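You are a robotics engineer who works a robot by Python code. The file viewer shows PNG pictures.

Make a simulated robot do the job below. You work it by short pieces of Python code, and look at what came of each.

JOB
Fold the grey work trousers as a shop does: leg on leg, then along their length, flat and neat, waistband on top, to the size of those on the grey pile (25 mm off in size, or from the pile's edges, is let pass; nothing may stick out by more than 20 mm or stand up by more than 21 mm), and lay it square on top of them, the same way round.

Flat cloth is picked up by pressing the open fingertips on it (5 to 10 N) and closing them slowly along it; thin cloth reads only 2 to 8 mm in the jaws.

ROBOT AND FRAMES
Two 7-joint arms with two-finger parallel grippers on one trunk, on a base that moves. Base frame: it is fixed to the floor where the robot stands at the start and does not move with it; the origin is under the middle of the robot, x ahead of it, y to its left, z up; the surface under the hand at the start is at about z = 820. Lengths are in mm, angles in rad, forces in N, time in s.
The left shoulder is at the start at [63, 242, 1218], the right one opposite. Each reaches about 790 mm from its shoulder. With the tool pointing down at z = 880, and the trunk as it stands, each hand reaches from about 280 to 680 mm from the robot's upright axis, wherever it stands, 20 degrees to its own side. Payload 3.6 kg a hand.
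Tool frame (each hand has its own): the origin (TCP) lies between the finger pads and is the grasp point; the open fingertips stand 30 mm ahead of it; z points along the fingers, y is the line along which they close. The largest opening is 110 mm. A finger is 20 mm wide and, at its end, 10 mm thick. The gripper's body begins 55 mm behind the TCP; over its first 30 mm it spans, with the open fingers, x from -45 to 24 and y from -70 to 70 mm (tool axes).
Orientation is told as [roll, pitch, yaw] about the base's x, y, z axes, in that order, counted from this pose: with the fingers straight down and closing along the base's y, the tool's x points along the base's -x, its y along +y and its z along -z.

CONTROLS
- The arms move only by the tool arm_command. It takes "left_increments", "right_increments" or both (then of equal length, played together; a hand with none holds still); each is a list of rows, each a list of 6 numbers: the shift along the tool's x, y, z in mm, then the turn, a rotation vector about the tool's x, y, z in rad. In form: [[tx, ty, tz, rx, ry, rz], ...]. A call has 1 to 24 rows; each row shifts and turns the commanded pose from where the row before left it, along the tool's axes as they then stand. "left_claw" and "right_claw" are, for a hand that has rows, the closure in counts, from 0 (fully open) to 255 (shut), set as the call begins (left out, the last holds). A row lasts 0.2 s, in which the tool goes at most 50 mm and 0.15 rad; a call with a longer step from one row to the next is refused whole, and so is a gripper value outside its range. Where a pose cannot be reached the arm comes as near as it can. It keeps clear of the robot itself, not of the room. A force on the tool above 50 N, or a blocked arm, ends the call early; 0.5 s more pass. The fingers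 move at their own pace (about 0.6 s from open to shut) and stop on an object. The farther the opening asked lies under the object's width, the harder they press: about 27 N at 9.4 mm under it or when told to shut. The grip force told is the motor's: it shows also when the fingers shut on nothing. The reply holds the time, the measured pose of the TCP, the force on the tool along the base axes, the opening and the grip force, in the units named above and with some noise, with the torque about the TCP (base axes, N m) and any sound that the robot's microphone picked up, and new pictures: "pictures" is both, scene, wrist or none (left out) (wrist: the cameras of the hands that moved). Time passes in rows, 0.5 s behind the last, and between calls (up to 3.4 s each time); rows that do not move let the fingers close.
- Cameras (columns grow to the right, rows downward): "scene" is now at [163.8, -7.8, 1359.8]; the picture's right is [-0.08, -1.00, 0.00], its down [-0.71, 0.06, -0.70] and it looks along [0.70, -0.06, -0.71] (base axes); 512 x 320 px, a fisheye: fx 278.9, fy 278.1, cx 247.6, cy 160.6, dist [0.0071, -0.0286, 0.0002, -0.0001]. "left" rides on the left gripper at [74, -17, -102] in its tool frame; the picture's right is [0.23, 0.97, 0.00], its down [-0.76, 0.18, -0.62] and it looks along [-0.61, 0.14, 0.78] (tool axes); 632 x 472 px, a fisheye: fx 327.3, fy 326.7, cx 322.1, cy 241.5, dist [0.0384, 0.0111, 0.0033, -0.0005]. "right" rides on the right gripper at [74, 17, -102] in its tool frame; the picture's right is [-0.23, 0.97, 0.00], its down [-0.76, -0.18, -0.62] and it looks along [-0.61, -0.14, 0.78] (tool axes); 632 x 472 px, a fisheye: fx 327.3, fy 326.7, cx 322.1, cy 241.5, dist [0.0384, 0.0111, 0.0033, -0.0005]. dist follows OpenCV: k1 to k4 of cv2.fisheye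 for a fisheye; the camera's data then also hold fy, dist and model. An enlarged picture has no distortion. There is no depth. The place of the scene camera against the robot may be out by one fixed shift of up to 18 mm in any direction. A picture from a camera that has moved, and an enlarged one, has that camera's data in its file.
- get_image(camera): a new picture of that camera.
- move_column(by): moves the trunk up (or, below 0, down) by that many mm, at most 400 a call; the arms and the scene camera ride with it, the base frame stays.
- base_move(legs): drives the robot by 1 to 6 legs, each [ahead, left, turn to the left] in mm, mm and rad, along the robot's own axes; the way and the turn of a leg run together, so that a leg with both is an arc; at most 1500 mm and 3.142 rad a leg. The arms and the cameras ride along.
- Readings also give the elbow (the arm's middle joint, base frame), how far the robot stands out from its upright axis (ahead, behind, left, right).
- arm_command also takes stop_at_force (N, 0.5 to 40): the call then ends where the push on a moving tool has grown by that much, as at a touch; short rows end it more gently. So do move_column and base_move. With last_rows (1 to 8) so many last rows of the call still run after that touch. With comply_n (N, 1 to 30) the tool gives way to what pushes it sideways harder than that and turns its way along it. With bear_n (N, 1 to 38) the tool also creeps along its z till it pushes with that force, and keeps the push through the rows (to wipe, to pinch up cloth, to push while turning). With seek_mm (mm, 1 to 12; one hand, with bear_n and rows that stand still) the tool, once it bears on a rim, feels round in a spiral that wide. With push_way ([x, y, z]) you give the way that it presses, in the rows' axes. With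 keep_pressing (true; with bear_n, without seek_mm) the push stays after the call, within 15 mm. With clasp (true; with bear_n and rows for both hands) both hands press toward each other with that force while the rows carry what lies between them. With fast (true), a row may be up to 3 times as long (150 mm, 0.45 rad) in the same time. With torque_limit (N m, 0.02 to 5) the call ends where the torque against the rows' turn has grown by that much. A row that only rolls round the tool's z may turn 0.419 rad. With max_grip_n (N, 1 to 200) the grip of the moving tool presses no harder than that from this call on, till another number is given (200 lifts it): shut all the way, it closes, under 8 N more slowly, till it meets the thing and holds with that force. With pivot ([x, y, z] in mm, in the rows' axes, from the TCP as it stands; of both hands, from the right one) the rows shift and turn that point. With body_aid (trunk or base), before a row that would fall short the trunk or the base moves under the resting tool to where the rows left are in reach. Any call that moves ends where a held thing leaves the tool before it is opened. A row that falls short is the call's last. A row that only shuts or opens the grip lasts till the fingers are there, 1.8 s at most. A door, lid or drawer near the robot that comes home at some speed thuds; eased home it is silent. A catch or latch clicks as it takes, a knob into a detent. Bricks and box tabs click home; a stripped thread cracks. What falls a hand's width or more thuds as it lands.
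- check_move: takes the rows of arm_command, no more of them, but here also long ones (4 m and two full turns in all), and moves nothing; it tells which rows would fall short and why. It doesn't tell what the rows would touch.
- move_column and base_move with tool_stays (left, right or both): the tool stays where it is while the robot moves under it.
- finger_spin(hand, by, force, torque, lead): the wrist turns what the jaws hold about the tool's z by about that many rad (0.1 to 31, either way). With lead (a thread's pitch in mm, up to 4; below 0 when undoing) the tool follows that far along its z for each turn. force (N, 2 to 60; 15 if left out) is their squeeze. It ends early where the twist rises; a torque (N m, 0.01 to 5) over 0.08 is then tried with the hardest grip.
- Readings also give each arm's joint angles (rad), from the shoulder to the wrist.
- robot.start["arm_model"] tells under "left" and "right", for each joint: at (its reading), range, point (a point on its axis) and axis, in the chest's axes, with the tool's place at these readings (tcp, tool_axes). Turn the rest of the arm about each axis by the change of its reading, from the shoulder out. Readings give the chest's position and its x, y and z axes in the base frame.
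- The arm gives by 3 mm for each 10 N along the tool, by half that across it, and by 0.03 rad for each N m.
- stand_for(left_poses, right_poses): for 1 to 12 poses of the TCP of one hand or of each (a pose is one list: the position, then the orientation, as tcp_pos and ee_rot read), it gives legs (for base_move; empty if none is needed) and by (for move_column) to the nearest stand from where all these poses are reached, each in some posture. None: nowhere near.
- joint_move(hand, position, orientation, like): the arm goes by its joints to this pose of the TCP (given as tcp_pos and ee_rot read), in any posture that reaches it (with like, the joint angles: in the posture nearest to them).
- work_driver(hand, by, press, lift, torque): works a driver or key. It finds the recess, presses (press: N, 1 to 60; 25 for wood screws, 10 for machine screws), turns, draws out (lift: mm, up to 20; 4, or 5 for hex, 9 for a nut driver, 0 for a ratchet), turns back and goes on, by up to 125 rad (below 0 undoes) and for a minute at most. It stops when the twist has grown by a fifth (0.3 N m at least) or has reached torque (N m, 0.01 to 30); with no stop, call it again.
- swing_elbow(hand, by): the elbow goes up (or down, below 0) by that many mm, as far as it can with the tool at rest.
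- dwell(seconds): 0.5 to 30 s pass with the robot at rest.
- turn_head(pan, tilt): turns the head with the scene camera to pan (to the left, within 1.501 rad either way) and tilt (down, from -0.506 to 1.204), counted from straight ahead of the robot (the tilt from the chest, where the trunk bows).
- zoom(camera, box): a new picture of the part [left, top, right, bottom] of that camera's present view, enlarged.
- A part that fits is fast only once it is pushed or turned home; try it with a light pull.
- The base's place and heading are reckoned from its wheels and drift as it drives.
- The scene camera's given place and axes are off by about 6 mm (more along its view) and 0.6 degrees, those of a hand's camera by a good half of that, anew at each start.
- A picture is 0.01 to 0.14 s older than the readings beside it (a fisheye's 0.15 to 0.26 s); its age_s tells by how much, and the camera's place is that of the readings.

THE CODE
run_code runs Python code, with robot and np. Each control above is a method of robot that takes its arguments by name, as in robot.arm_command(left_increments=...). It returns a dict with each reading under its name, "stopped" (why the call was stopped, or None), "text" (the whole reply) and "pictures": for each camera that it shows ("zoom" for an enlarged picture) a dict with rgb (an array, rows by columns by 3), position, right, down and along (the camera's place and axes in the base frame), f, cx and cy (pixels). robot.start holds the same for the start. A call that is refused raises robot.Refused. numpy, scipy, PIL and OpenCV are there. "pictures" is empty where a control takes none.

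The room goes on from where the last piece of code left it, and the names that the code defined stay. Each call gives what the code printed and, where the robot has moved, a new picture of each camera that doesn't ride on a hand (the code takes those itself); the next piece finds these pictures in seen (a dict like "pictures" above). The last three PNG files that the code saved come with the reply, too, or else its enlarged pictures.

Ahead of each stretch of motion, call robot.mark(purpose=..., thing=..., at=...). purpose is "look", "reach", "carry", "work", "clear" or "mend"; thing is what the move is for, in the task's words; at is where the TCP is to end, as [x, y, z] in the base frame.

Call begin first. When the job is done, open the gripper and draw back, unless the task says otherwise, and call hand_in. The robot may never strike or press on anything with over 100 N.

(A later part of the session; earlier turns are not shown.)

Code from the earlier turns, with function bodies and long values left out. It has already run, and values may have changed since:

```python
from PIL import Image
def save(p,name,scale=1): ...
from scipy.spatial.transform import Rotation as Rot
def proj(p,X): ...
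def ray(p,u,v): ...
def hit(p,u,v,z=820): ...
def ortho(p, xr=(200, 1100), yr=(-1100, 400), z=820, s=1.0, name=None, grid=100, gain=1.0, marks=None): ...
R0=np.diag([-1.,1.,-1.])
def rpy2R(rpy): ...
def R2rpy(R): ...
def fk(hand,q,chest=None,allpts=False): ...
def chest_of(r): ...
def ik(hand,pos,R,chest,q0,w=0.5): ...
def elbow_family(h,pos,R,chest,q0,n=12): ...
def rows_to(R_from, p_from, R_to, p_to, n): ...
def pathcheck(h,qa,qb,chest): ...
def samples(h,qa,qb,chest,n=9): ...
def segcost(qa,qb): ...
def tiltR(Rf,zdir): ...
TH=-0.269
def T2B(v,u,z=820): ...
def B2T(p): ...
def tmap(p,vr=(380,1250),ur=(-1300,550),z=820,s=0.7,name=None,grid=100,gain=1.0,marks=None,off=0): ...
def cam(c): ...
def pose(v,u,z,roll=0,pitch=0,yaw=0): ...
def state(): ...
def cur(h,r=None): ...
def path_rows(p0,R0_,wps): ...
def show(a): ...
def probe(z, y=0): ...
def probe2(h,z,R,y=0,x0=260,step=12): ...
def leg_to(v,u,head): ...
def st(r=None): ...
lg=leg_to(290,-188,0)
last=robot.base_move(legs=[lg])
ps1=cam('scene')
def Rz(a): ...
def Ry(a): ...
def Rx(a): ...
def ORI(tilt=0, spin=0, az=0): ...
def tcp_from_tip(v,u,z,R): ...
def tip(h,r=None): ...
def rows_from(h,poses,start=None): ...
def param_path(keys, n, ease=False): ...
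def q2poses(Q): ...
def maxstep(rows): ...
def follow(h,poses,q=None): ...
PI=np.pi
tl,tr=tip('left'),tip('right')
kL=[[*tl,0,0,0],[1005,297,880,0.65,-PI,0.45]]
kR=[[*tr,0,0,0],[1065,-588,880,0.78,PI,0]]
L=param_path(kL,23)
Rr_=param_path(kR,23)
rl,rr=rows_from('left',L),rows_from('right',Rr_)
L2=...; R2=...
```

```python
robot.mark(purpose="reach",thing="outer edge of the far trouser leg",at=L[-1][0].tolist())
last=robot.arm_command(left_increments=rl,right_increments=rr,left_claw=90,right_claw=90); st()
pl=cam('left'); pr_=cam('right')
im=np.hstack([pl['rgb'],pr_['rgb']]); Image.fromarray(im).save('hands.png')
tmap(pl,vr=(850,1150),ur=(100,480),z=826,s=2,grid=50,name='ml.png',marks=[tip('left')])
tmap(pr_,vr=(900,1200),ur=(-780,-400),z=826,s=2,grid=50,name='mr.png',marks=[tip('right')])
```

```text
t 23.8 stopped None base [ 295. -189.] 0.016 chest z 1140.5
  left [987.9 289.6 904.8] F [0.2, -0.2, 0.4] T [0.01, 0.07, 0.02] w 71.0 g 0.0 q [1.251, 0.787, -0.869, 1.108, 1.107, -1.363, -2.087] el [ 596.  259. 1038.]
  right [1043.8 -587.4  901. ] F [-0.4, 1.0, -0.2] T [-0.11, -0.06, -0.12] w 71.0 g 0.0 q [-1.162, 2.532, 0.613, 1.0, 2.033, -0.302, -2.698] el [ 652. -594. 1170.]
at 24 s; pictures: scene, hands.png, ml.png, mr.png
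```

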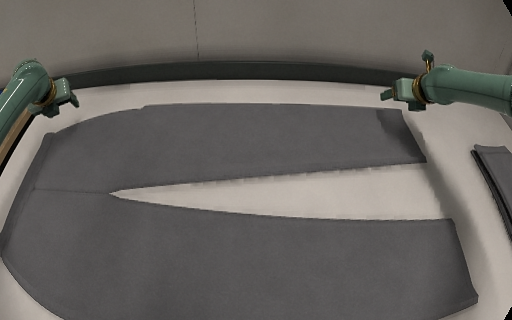

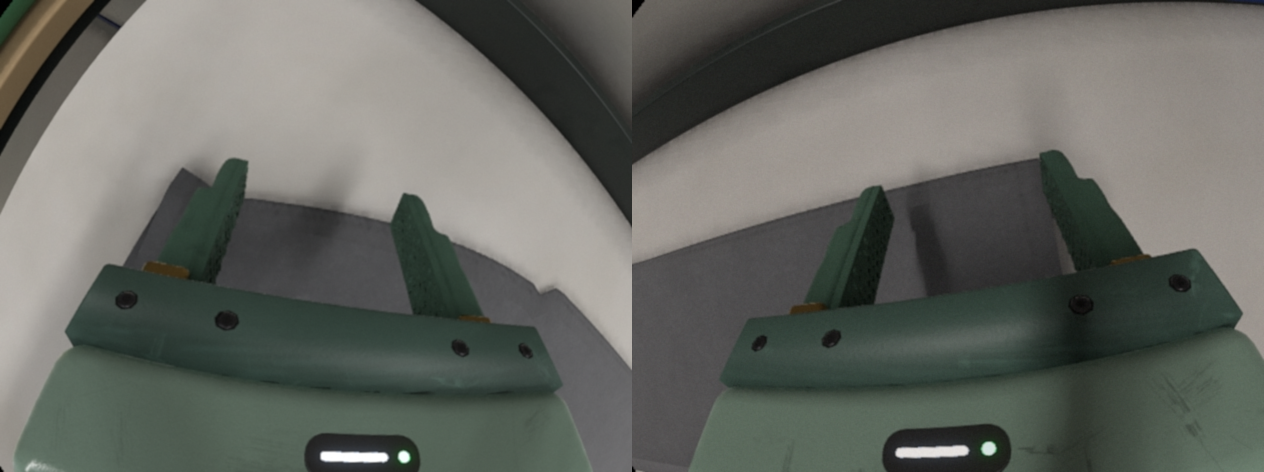

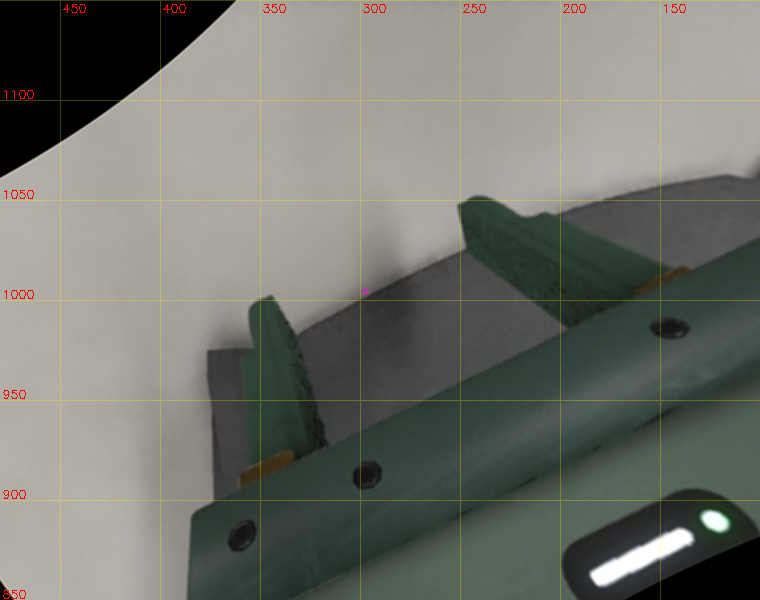

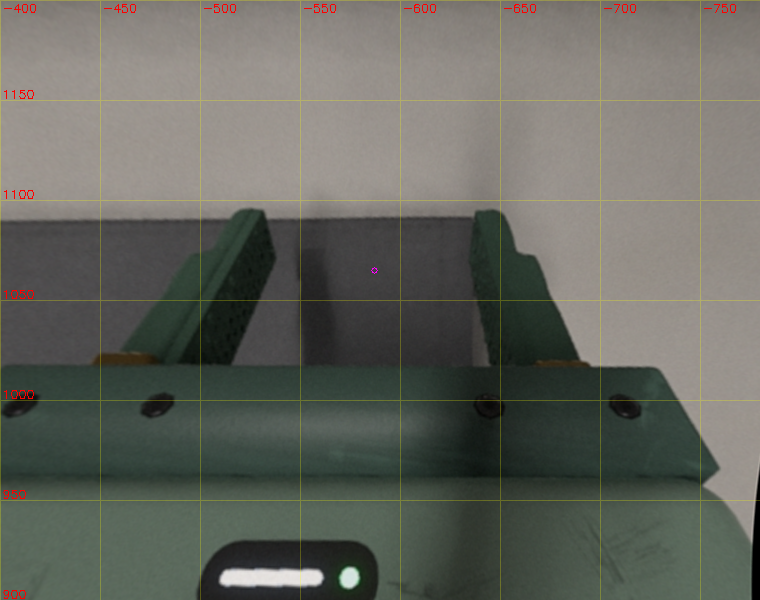

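```python
L=param_path([[*tip('left'),0.65,-PI,0.45],[1004,276,842,0.65,-PI,0.46]],4)
Rr_=param_path([[*tip('right'),0.78,PI,0],[1084,-585,843,0.78,PI,0]],4)
Lx=L+q2poses([[1004,276,815,0.65,-PI,0.46]]); Rx_=Rr_+q2poses([[1084,-585,815,0.78,PI,0]])
t=robot.check_move(left_increments=rows_from('left',Lx),right_increments=rows_from('right',Rx_))['text']; print(t)
# scene picture with known fingertip places, for calibration
psA=cam('scene'); stA=last
zA=[robot.zoom(camera='scene',box=b)['pictures']['zoom'] for b in ([30,65,110,135],[360,60,440,130])]
Image.fromarray(np.hstack([z['rgb'] for z in zA])).save('zA.png')
if t.startswith('every'):
    robot.mark(purpose="reach",thing="outer edge of the far trouser leg",at=L[-1][0].tolist())
    last=robot.arm_command(left_increments=rows_from('left',L),right_increments=rows_from('right',Rr_)); st()
    dn=(cur('left')[1].T@[0,0,-1]+cur('right')[1].T@[0,0,-1]); dn/=np.linalg.norm(dn); print(dn)
    Z=[[0.]*6]
    last=robot.arm_command(left_increments=Z*10,right_increments=Z*10,bear_n=7,push_way=dn.tolist()); st()
    print(tip('left'),tip('right')); print(last['text'][:400])
    def hands(name='hands.png'):
        global pl,pr_
        pl=cam('left'); pr_=cam('right'); Image.fromarray(np.hstack([pl['rgb'],pr_['rgb']])).save(name)
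    hands()
```

```text
right hand would fall short: row 1, 2, 3, 4, 5 (row 1: joint 1, 2 at its end (1 is at the shoulder); short by 6.0 mm and 0.0 rad; another posture of the arm reaches the last pose; with body_aid the robot looks for a place from which the rows are in reach)
at 24 s; pictures: scene, zA.png
```

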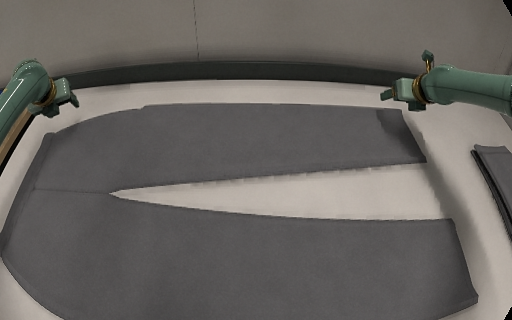

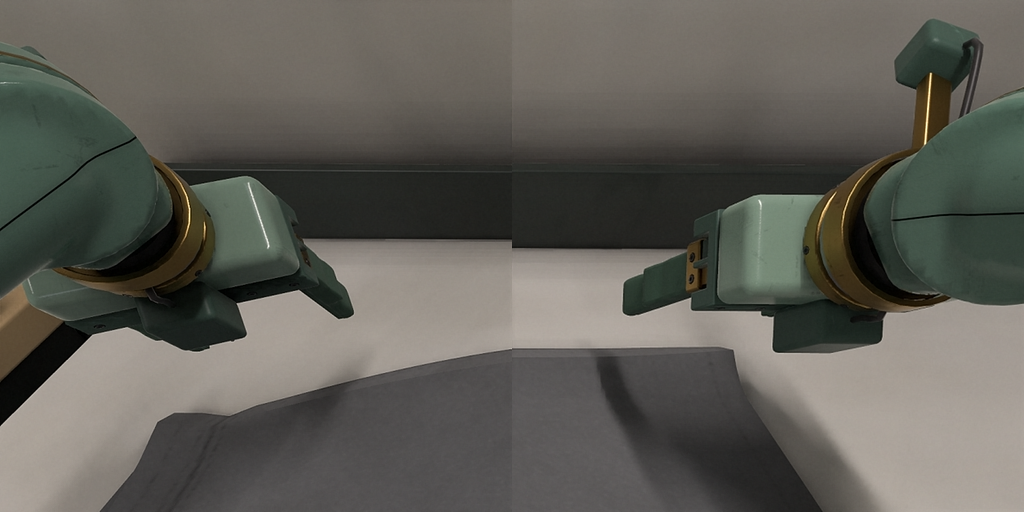

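```python
ch=chest_of(last); qR=np.array(last['right_joint angles'])
Hh=q2poses([[1070,-585,890,0.78,PI,0]])[0]
for q0 in ([1.25,0.7,-0.9,1.0,1.1,-1.2,-2.1],[1.5,0.6,-1.4,1.0,1.4,-1.0,-2.3],[1.0,0.5,-0.4,1.0,0.5,-1.4,-1.5]):
    qg,e=ik('right',*Hh,ch,np.array(q0),0.5); print('goal',qg.round(2),round(e,1),B2T(fk('right',qg,ch,True)[2][3]).round())
qg,e=ik('right',*Hh,ch,np.array([1.25,0.7,-0.9,1.0,1.1,-1.2,-2.1]),0.5)
for key in ([720,-760,1150,0.6,PI,0],[680,-760,1100,0.4,PI,0],[750,-780,1100,0.5,PI,0],[700,-800,1060,0.4,PI,0]):
    A=param_path([[*tip('right'),0.78,PI,0],key],12)
    qa,e,el=follow('right',A)[-1]
    print(key,qa.round(2),round(e,1),el.round(),robot.check_move(right_increments=rows_from('right',A))['text'][:150])
    qs,e=ik('right',*A[-1],ch,np.array([1.2,1.55,-1.0,qa[3],qa[4],qa[5],qa[6]]),0.5)
    print('   switched',qs.round(2),round(e,1),B2T(fk('right',qs,ch,True)[2][3]).round(),np.round(pathcheck('right',qa,qs,ch)),'direct',np.round(pathcheck('right',qa,qg,ch)))
```

```text
goal [ 1.3   0.68 -0.9   0.97  1.2  -1.03 -2.65] 0.0 [ 627. -607. 1037.]
goal [ 1.5   0.75 -1.37  0.97  1.38 -0.85 -2.58] 0.0 [ 630. -621. 1078.]
goal [ 1.16  0.53 -0.45  0.97  0.99 -1.21 -2.77] 0.0 [ 630. -576. 1001.]
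[720, -760, 1150, 0.6, 3.141592653589793, 0] [ 0.77  2.2  -0.5   1.72  2.55 -1.24 -2.97] 0.0 [ 317. -692. 1296.] every row is in reach
   switched [ 1.    1.98 -0.48  1.72  2.39 -1.53 -2.73] 0.0 [ 326. -723. 1233.] [3. 2.] direct [130.   0.]
[680, -760, 1100, 0.4, 3.141592653589793, 0] [ 0.73  2.26 -0.61  1.79  2.59 -1.3  -2.98] 0.0 [ 315. -684. 1309.] every row is in reach
   switched [ 1.02  2.03 -0.61  1.79  2.44 -1.62 -2.71] 0.0 [ 315. -719. 1239.] [4. 2.] direct [128.   2.]
[750, -780, 1100, 0.5, 3.141592653589793, 0] [ 0.61  2.02 -0.38  1.6   2.43 -1.34 -2.9 ] 0.0 [ 364. -717. 1264.] every row is in reach
   switched [ 1.32  1.67 -0.67  1.6   2.23 -1.86 -2.58] 0.0 [ 389. -744. 1163.] [19.  9.] direct [127.   9.]
[700, -800, 1060, 0.4, 3.141592653589793, 0] [ 0.77  2.06 -0.64  1.65  2.44 -1.36 -2.98] 0.0 [ 338. -715. 1260.] every row is in reach
   switched [ 1.15  1.88 -0.76  1.65  2.32 -1.65 -2.77] 0.0 [ 340. -735. 1198.] [5. 2.] direct [106.   6.]
at 24 s; pictures: scene
```

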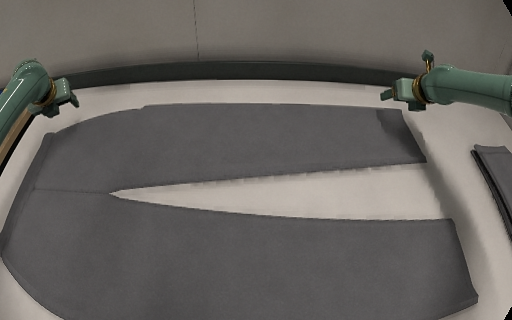

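```python
A=param_path([[*tip('right'),0.78,PI,0],[730,-800,1110,0.5,PI,-0.15]],11)
rr=rows_from('right',A); print(maxstep(rr),robot.check_move(right_increments=rr)['text'])
robot.mark(purpose="mend",thing="right arm's posture, with a look at the grey pile",at=A[-1][0].tolist())
last=robot.arm_command(right_increments=rr); st()
pA=cam('right'); save(pA,'right.png',1.5)
zp=robot.zoom(camera='right',box=[300,30,632,330])['pictures']['zoom']; save(zp,'zp.png')
tmap(pA,vr=(480,1050),ur=(-1250,-550),z=880,s=1.6,grid=50,name='mr.png')
```

```text
(np.float64(41.4), np.float64(0.029)) every row is in reach
t 26.5 stopped None base [ 295. -189.] 0.016 chest z 1140.0
  left [987.7 289.  904.7] F [0.2, -0.1, 0.2] T [0.0, 0.04, 0.0] w 71.0 g 0.0 q [1.251, 0.789, -0.867, 1.11, 1.108, -1.365, -2.086] el [ 595.  260. 1037.]
  right [ 715.7 -796.9 1136.5] F [-0.3, 0.7, -0.1] T [-0.09, -0.05, -0.06] w 71.0 g 0.0 q [0.773, 2.007, -0.45, 1.625, 2.347, -1.431, -2.71] el [ 346. -720. 1251.]
at 26 s; pictures: scene, right.png, zp.png, mr.png
```

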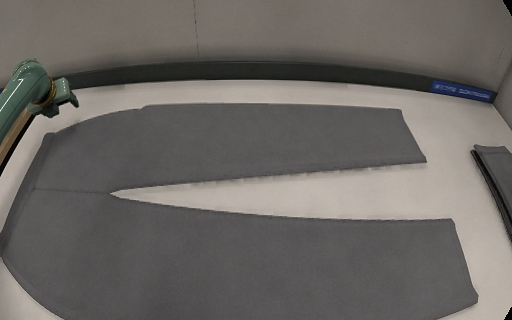

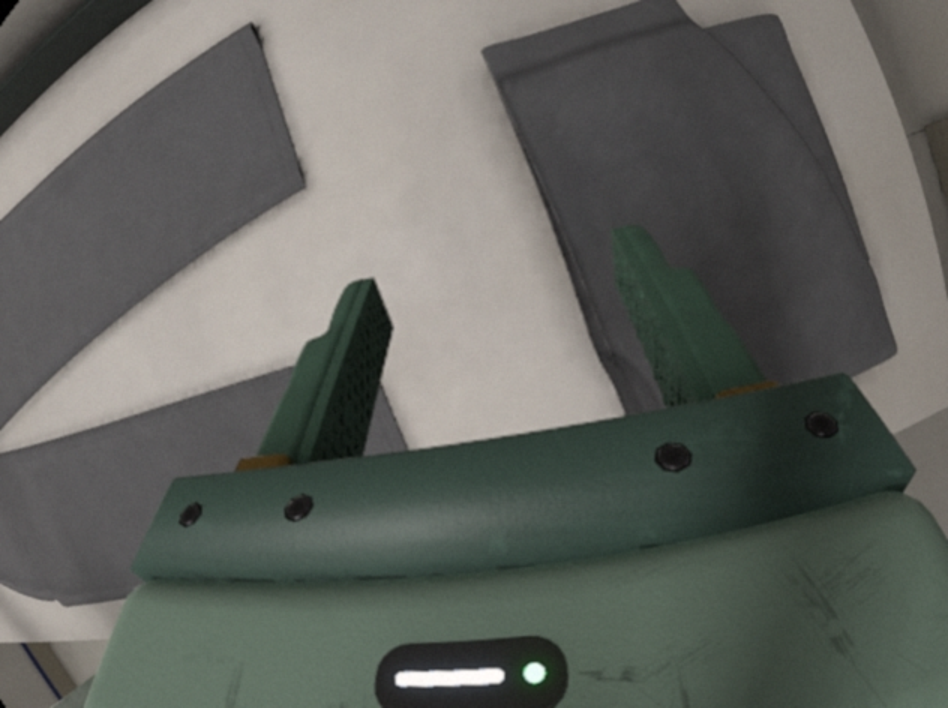

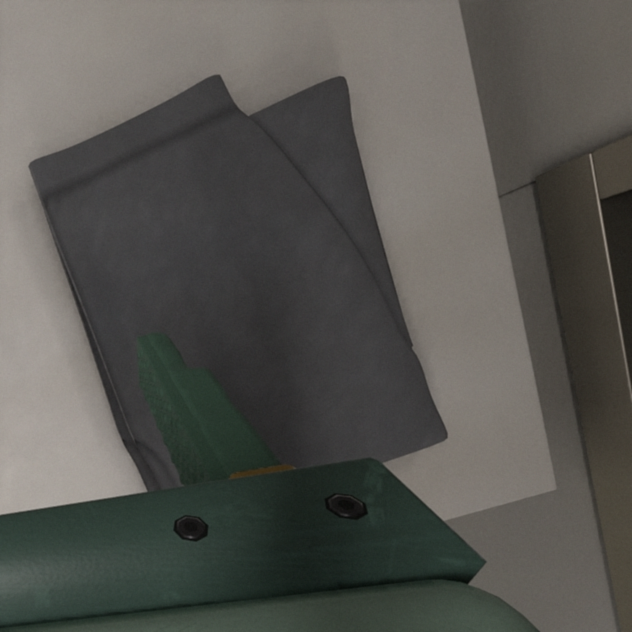

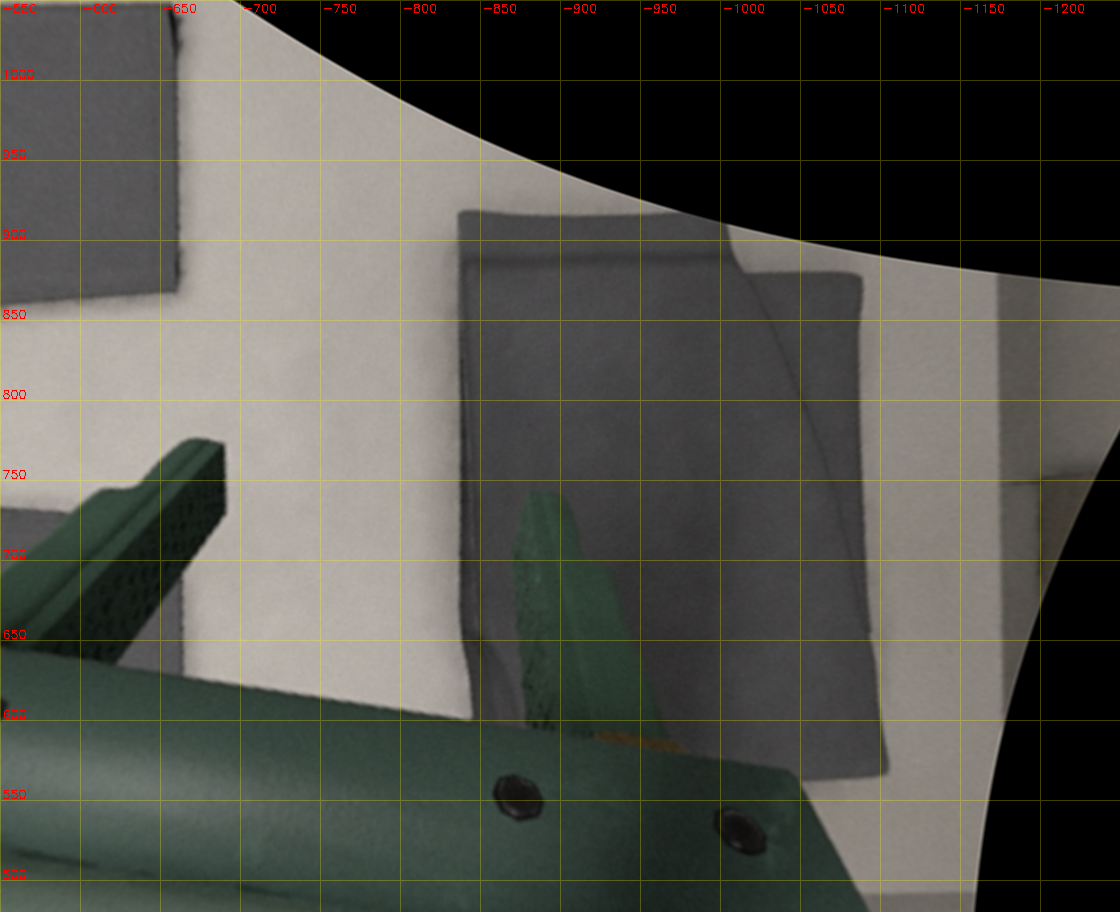

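```python
zpile_s=robot.zoom(camera='scene',box=[440,130,512,230])['pictures']['zoom']; save(zpile_s,'zs.png')
robot.mark(purpose="reach",thing="outer edge of the far trouser leg",at=Hh[0].tolist())
last=robot.joint_move(hand='right',position=Hh[0].tolist(),orientation=R2rpy(Hh[1]).tolist(),like=[1.45,0.73,-1.25,0.97,1.33,-0.9,-2.6]); st()
L=param_path([[*tip('left'),0.65,-PI,0.45],[1004,276,842,0.65,-PI,0.46]],4)
Rr_=param_path([[*tip('right'),0.78,PI,0],[1084,-585,843,0.78,PI,0]],4)
Lx=L+q2poses([[1004,276,815,0.65,-PI,0.46]]); Rx_=Rr_+q2poses([[1084,-585,815,0.78,PI,0]])
t=robot.check_move(left_increments=rows_from('left',Lx),right_increments=rows_from('right',Rx_))['text']; print(t)
def hands(name='hands.png'):
    global pl,pr_
    pl=cam('left'); pr_=cam('right'); Image.fromarray(np.hstack([pl['rgb'],pr_['rgb']])).save(name)
Z=[[0.]*6]
if t.startswith('every'):
    last=robot.arm_command(left_increments=rows_from('left',L),right_increments=rows_from('right',Rr_)); st()
    dn=(cur('left')[1].T@[0,0,-1]+cur('right')[1].T@[0,0,-1]); dn/=np.linalg.norm(dn); print(dn)
    last=robot.arm_command(left_increments=Z*10,right_increments=Z*10,bear_n=7,push_way=dn.tolist()); st()
    print(tip('left'),tip('right')); print(last['text'][:300])
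    hands()
```

```text
t 29.1 stopped None base [ 295. -189.] 0.016 chest z 1140.8
  left [987.8 289.3 904.6] F [0.0, -0.2, 0.0] T [0.01, 0.01, 0.01] w 71.0 g 0.1 q [1.25, 0.787, -0.869, 1.107, 1.107, -1.361, -2.087] el [ 596.  258. 1038.]
  right [1048.4 -585.   911.4] F [-0.5, 1.0, -0.2] T [-0.12, -0.08, -0.11] w 71.0 g 0.1 q [1.449, 0.744, -1.26, 0.983, 1.339, -0.888, -2.592] el [ 627. -621. 1069.]
every row is in reach
t 30.4 stopped None base [ 295. -189.] 0.016 chest z 1140.8
  left [987.4 267.8 866.7] F [0.3, 0.2, 0.1] T [-0.04, 0.05, -0.01] w 71.0 g 0.1 q [1.194, 0.747, -0.895, 1.107, 1.03, -1.304, -2.025] el [ 597.  248. 1021.]
  right [1062.9 -585.6  863.6] F [-0.4, 1.1, 0.0] T [-0.12, -0.06, -0.12] w 71.0 g 0.0 q [1.395, 0.621, -1.243, 0.752, 1.349, -0.759, -2.751] el [ 643. -588. 1049.]
[-6.55239788e-01  6.95380535e-18  7.55420956e-01]
t 32.6 stopped None base [ 295. -189.] 0.016 chest z 1141.0
  left [986.3 267.5 850.6] F [-0.4, 0.0, 7.5] T [0.17, 0.01, 0.01] w 71.0 g 0.1 q [1.173, 0.735, -0.904, 1.082, 0.995, -1.257, -2.03] el [ 596.  246. 1015.]
  right [1064.  -585.1  848.1] F [0.3, 0.2, 7.4] T [-0.12, -0.22, -0.13] w 71.0 g 0.0 q [1.372, 0.585, -1.232, 0.684, 1.353, -0.705, -2.81] el [ 646. -579. 1041.]
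[1002.59202526  275.69807505  826.79072785] [1085.24644951 -585.1812613   826.96350959]
time_s: 32.6
left_tcp_pos: [1021.9, -4.2, 850.6]
left_ee_rot: [-0.006, 0.654, -2.957]
left_force: [-0.4, 0.0, 7.5]
left_mean force: [0.26, -0.16, 2.93]
left_torque: [0.17, 0.01, 0.01]
left_width: 71.0
left_gripper_force: 0.1
left_joint angles: [1.173, 0.735, -0.904, 1.082, 0.995, -1.257, -2.03]
left
at 33 s; pictures: scene, zs.png, hands.png
```

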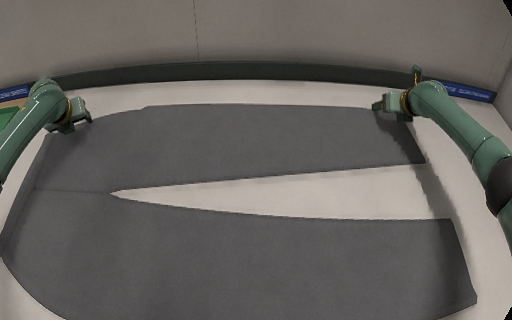

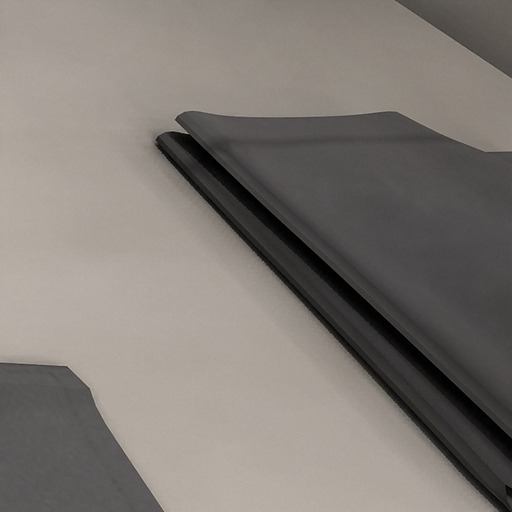

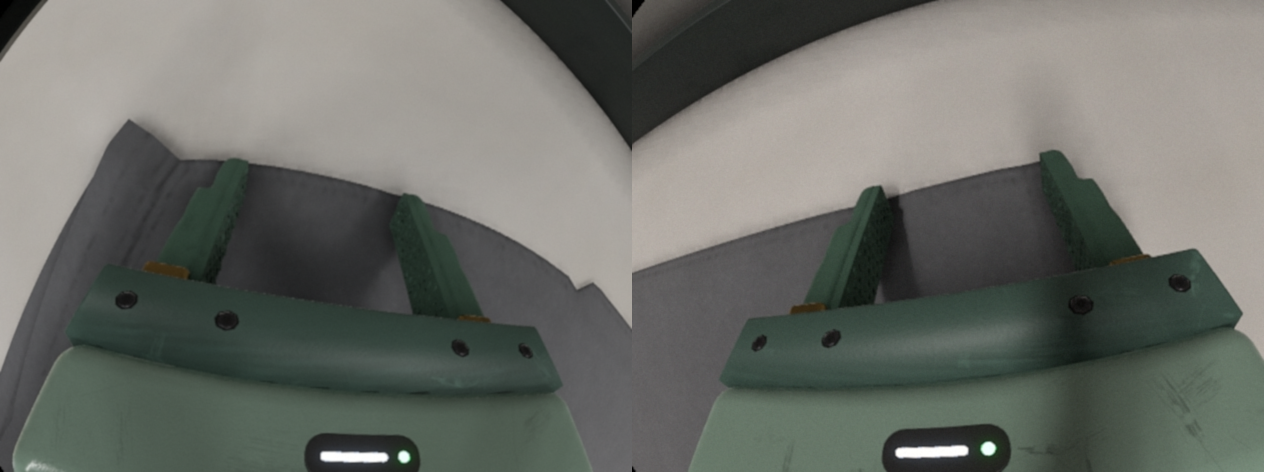

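```python
def claw(w): return int(round(np.clip(255*(1-w/110),0,255)))
def trow(h,dT=(0,0,0),rvT=(0,0,0)):
    R=cur(h)[1]; M=Rz(TH)
    return [*map(float,R.T@M@np.array(dT,float)),*map(float,R.T@M@np.array(rvT,float))]
robot.mark(purpose="work",thing="pinch the outer edge of the far trouser leg",at=cur('left')[0].tolist())
eL=np.array([np.sin(0.46),-np.cos(0.46),0]); eR=np.array([0,1.,0]); fL=np.array([np.cos(0.46),np.sin(0.46),0])
for i,w in enumerate([64,48,32,16,0]):
    d=[9,8,8,7,0][i]
    last=robot.arm_command(left_increments=[trow('left',eL*d,fL*(0.012 if i==0 else 0))]+Z*(1 if w else 3),right_increments=[trow('right',eR*d)]+Z*(1 if w else 3),
        left_claw=claw(w),right_claw=claw(w),bear_n=7,push_way=dn.tolist())
    print(w,last['stopped'],last['left_force'],last['left_torque'],last['left_width'],'|',last['right_force'],last['right_torque'],last['right_width'],tip('left').round(1),tip('right').round(1))
    if i==2: hands('hands_mid.png')
st(); hands()
```

```text
64 None [-0.6, 1.5, 6.3] [-0.02, -0.05, 0.04] 64.0 | [-0.5, -0.7, 6.4] [-0.17, -0.19, -0.11] 64.0 [1006.1  268.3  826.8] [1085.7 -577.6  826.9]
48 None [-0.5, 1.8, 7.6] [0.0, -0.03, 0.05] 47.9 | [-1.3, -0.6, 8.0] [-0.21, -0.17, -0.14] 47.9 [1009.3  261.8  826.8] [1085.5 -569.2  826.8]
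32 None [-0.1, 2.1, 7.3] [0.01, -0.06, 0.02] 31.7 | [0.4, -0.3, 6.4] [-0.21, -0.14, -0.13] 30.7 [1012.9  253.6  826.8] [1085.4 -560.9  826.8]
16 None [-1.1, 1.4, 7.4] [0.07, -0.02, 0.02] 15.8 | [-1.4, -0.3, 6.2] [-0.19, -0.12, -0.12] 13.9 [1016.3  248.   827.1] [1085.5 -553.9  826.6]
0 None [0.0, 0.3, 6.7] [0.04, 0.0, 0.0] 4.0 | [-1.8, 1.2, 7.6] [-0.15, -0.12, -0.12] 6.3 [1016.2  247.2  826.9] [1085.5 -553.9  826.5]
t 41.7 stopped None base [ 295. -189.] 0.016 chest z 1140.9
  left [999.8 238.7 850.5] F [0.0, 0.3, 6.7] T [0.04, 0.0, 0.0] w 4.0 g 26.5 q [1.199, 0.66, -0.922, 1.047, 0.946, -1.286, -1.972] el [ 611.  226. 1013.]
  right [1064.4 -553.8  847.8] F [-1.8, 1.2, 7.6] T [-0.15, -0.12, -0.12] w 6.3 g 5.4 q [1.372, 0.571, -1.257, 0.763, 1.255, -0.737, -2.651] el [ 648. -575. 1040.]
at 42 s; pictures: scene, hands_mid.png, hands.png
```

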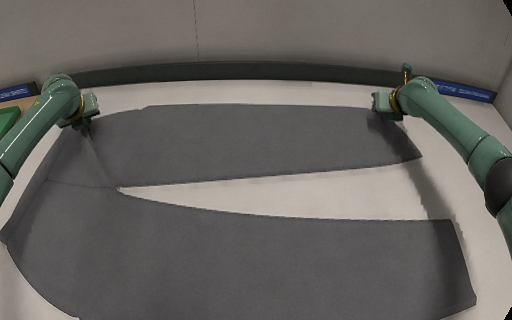

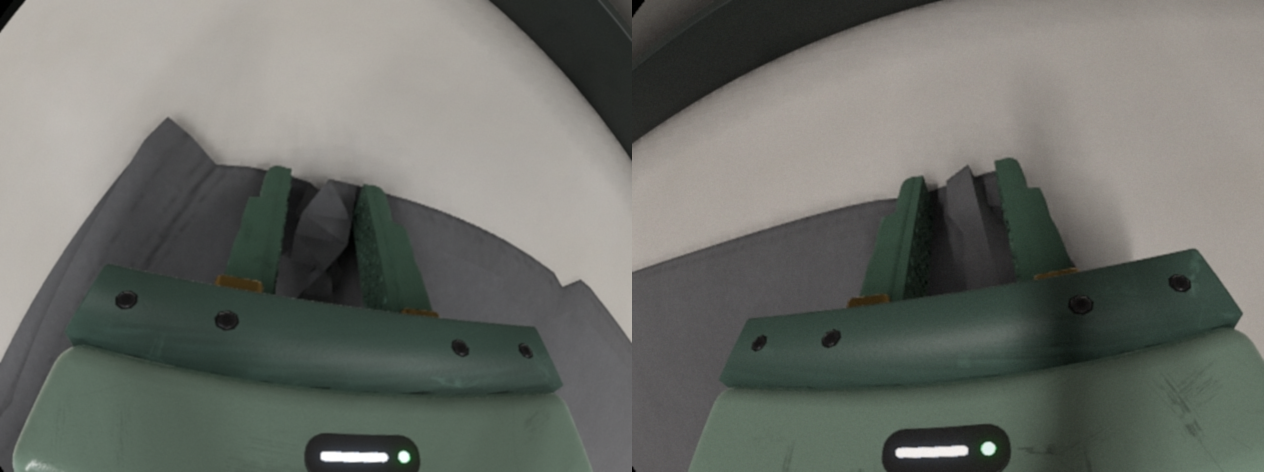

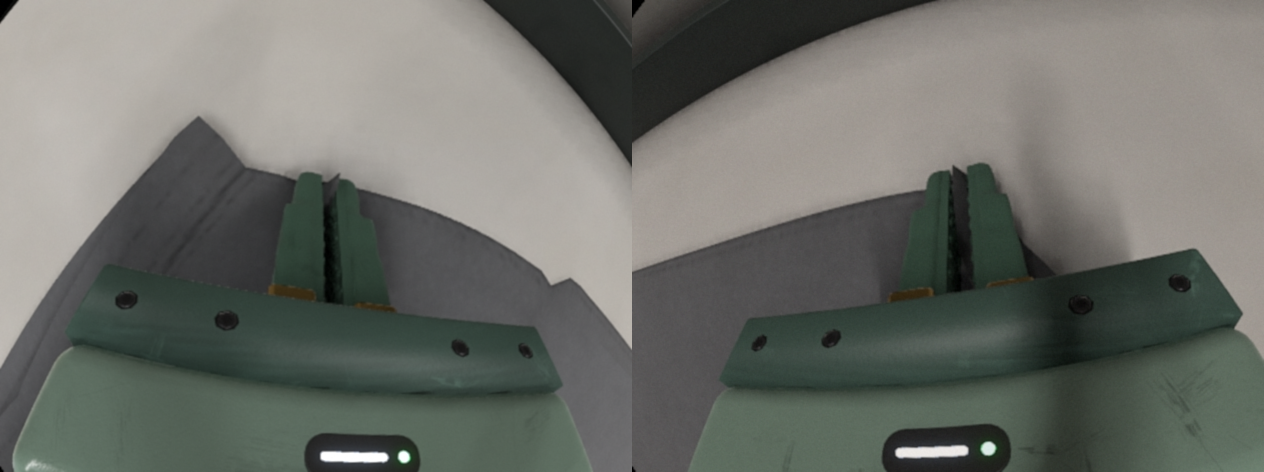

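```python
def handcam(h,r):
    p,R=cur(h,r); ref=pl if h=='left' else pr_; p0,R0_=cur(h,last)
    M=R@R0_.T; d=dict(ref)
    d['position']=p+M@(ref['position']-p0)
    for k in ['right','down','along']: d[k]=M@ref[k]
    return d
cL=handcam('left',stA); cR=handcam('right',stA)
for px in [(184,168),(540,292),(553,288),(300,202)]: print(px,B2T(hit(cL,*px,823)).round(1))
print(B2T(hit(cR,1040-632,159,823)).round(1))
for px in [(254,24),(304,187),(296,366)]: print('pA',B2T(hit(pA,px[0]/1.5,px[1]/1.5,823)).round(1))
# same landmarks in the scene zooms (before the pinch)
for z,px in [(zA[0],(157,421)),(zA[0],(230,415)),(zA[1],(733-512,349))]: print('scene',B2T(hit(z,*px,823)).round(1))
for px in [(139,109),(146,105.5),(426,162),(452,219),(110,193)]: print('scene',px,B2T(hit(psA,*px,823)).round(1))
# fingertips
for h,z,sg in [('left',zA[0],1),('right',zA[1],1)]:
    p,R=cur(h,stA)
    for sy in (1,-1):
        print(h,proj(z,p+30*R[:,2]+sy*40.5*R[:,1]).round())
print(B2T(psA['position']),pl['position'],cur('left')[0])
```

```text
(184, 168) [975.1 375.9 823. ]
(540, 292) [1062.9  101.3  823. ]
(553, 288) [1074.3   89.5  823. ]
(300, 202) [1001.3  302.   823. ]
[1091.5 -638.   823. ]
pA [1090.1 -636.3  823. ]
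pA [ 888.6 -636.1  823. ]
pA [ 727.9 -562.   823. ]
scene [980.8 418.8 823. ]
scene [987.5 372.2 823. ]
scene [1091.6 -640.   823. ]
scene (139, 109) [1073.   118.1  823. ]
scene (146, 105.5) [1087.8  101.2  823. ]
scene (426, 162) [ 885.2 -629.2  823. ]
scene (452, 219) [ 718.4 -636.3  823. ]
scene (110, 193) [790.7 105.2 823. ]
left [370. 316.]
left [232. 349.]
right [263. 299.]
right [127. 298.]
[ 489.94585645 -188.98472887 1272.7       ] [1020.1  -21.6  976.2] [1027.3  -35.6  850.5]
at 42 s; pictures: none, as the robot has not moved
```

```python
ps2=cam('scene')
a=tmap(pl,vr=(850,1260),ur=(0,620),z=821,s=1.0,grid=50,name='a.png',marks=[tip('left')])
b=tmap(ps2,vr=(850,1260),ur=(0,620),z=821,s=1.0,grid=50,name='b.png',marks=[tip('left')])
Image.fromarray(np.hstack([np.array(Image.open('a.png')),np.array(Image.open('b.png'))])).save('ab.png')
tmap(ps2,ur=(-850,550),z=823,s=1.0,name='m_scene.png')
z=robot.zoom(camera='scene',box=[0,70,170,240])['pictures']['zoom']; save(z,'z1.png',1.5)
```

```text
at 42 s; pictures: ab.png, m_scene.png, z1.png
```

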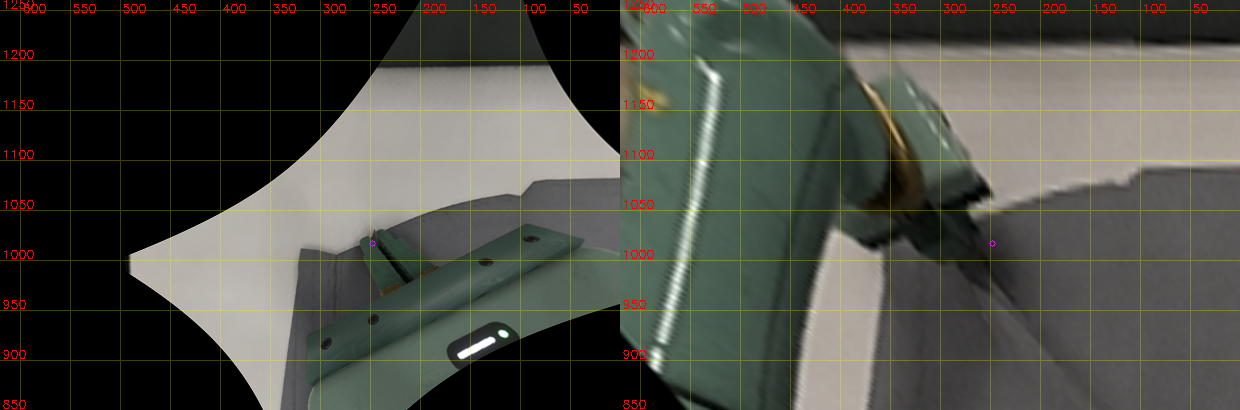

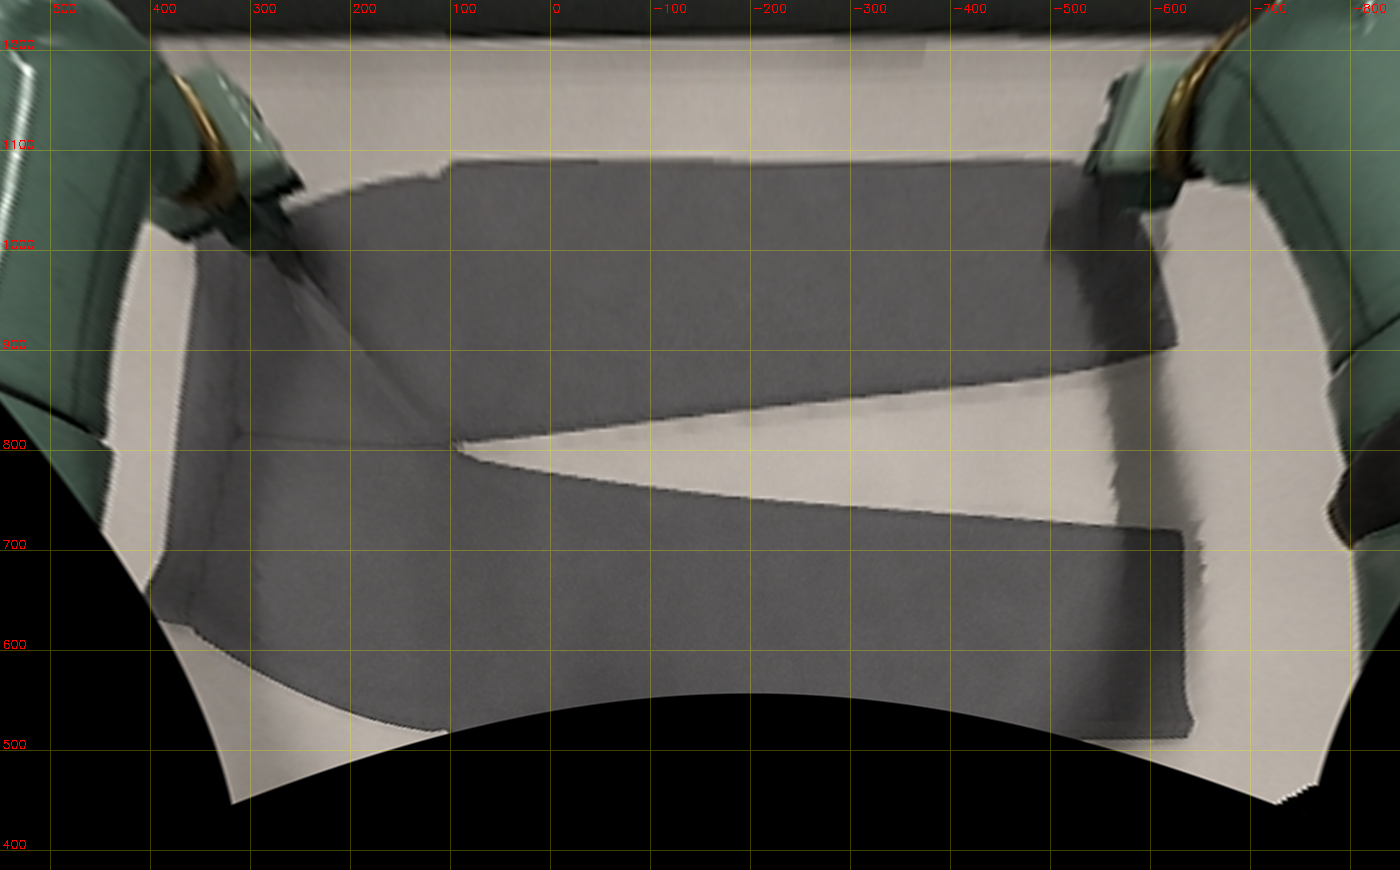

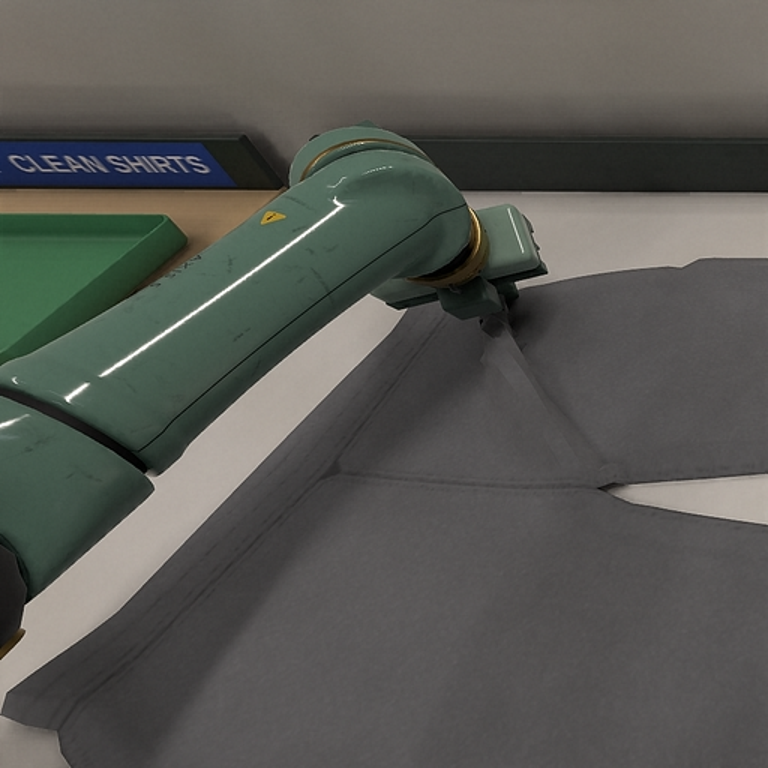

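```python
tl,tr=tip('left'),tip('right')
L=param_path([[*tl,0.65,-PI,0.46],[1005,247,870,0.66,-PI,0.44],[965,247,940,0.72,-PI,0.33],[905,247,992,0.8,-PI,0.2]],11)
Rr_=param_path([[*tr,0.78,PI,0],[1070,-554,885,0.78,PI,0],[1015,-554,975,0.82,PI,0],[935,-554,1035,0.85,PI,0]],11)
rl,rr=rows_from('left',L),rows_from('right',Rr_)
print(maxstep(rl),maxstep(rr),robot.check_move(left_increments=rl,right_increments=rr)['text'])
robot.mark(purpose="work",thing="fold the far trouser leg onto the near one",at=L[-1][0].tolist())
last=robot.arm_command(left_increments=rl,right_increments=rr); st(); hands()
save(cam('scene'),'scene.png',2)
```

```text
(np.float64(18.8), np.float64(0.036)) (np.float64(24.2), np.float64(0.009)) every row is in reach
t 44.4 stopped None base [ 295. -189.] 0.016 chest z 1140.8
  left [ 885.7  243.4 1010.2] F [0.2, -1.7, -0.8] T [0.0, 0.09, 0.04] w 4.0 g 27.0 q [1.121, 1.201, -0.754, 1.862, 1.306, -1.463, -1.957] el [ 497.  336. 1075.]
  right [ 912.7 -552.  1051.2] F [-0.1, 2.5, -1.1] T [-0.11, -0.08, -0.15] w 5.9 g 5.3 q [1.538, 1.175, -1.161, 1.871, 1.37, -1.335, -2.014] el [ 533. -708. 1116.]
at 45 s; pictures: scene, hands.png, scene.png
```

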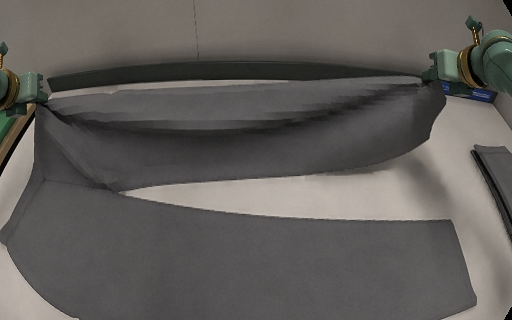

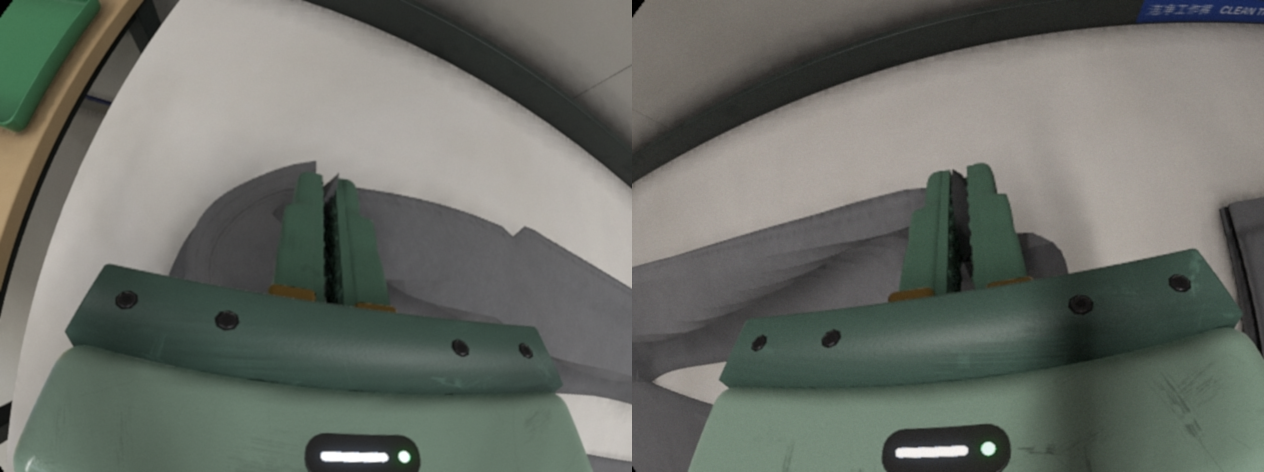

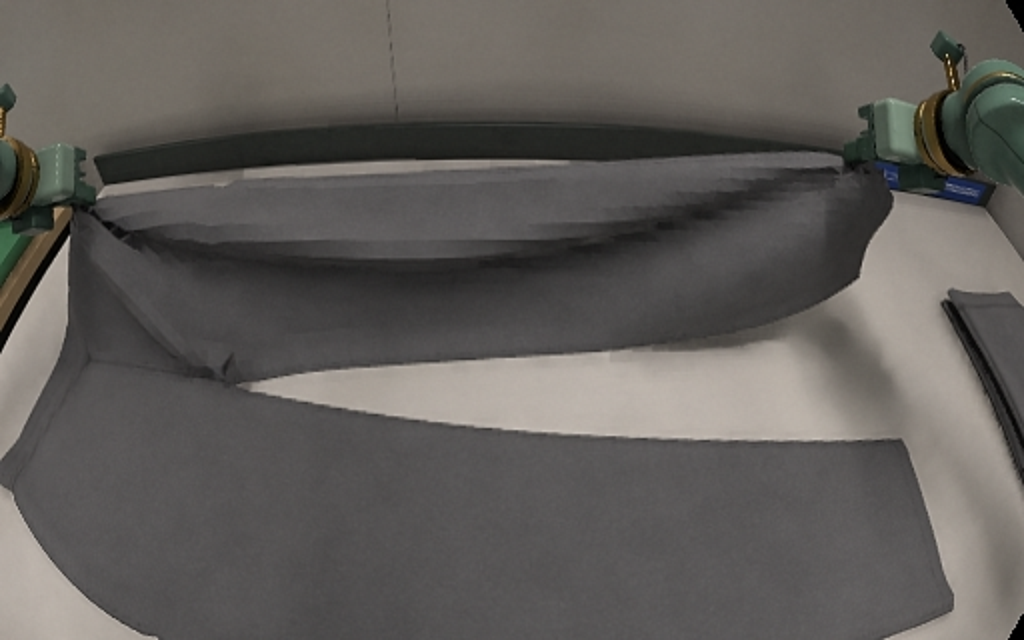

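```python
robot.mark(purpose="work",thing="fold the far trouser leg onto the near one",at=T2B(690,243,1010).tolist())
last=robot.base_move(legs=[leg_to(100,-189,0.0)]); st(); hands()
ps=cam('scene'); save(ps,'scene.png',2); tmap(ps,ur=(-850,550),z=823,s=1.0,name='m_scene.png')
```

```text
t 46.9 stopped None base [  97. -188.] -0.005 chest z 1140.7
  left [ 695.2  236.3 1009.7] F [0.1, -1.3, -0.9] T [-0.02, 0.04, 0.03] w 4.0 g 27.0 q [1.122, 1.199, -0.756, 1.861, 1.306, -1.464, -1.957] el [ 308.  335. 1075.]
  right [ 710.6 -560.7 1050.4] F [0.0, 2.3, -0.9] T [-0.1, -0.06, -0.13] w 5.9 g 4.9 q [1.538, 1.175, -1.161, 1.868, 1.372, -1.333, -2.018] el [ 328. -709. 1116.]
at 47 s; pictures: scene, hands.png, scene.png, m_scene.png
```

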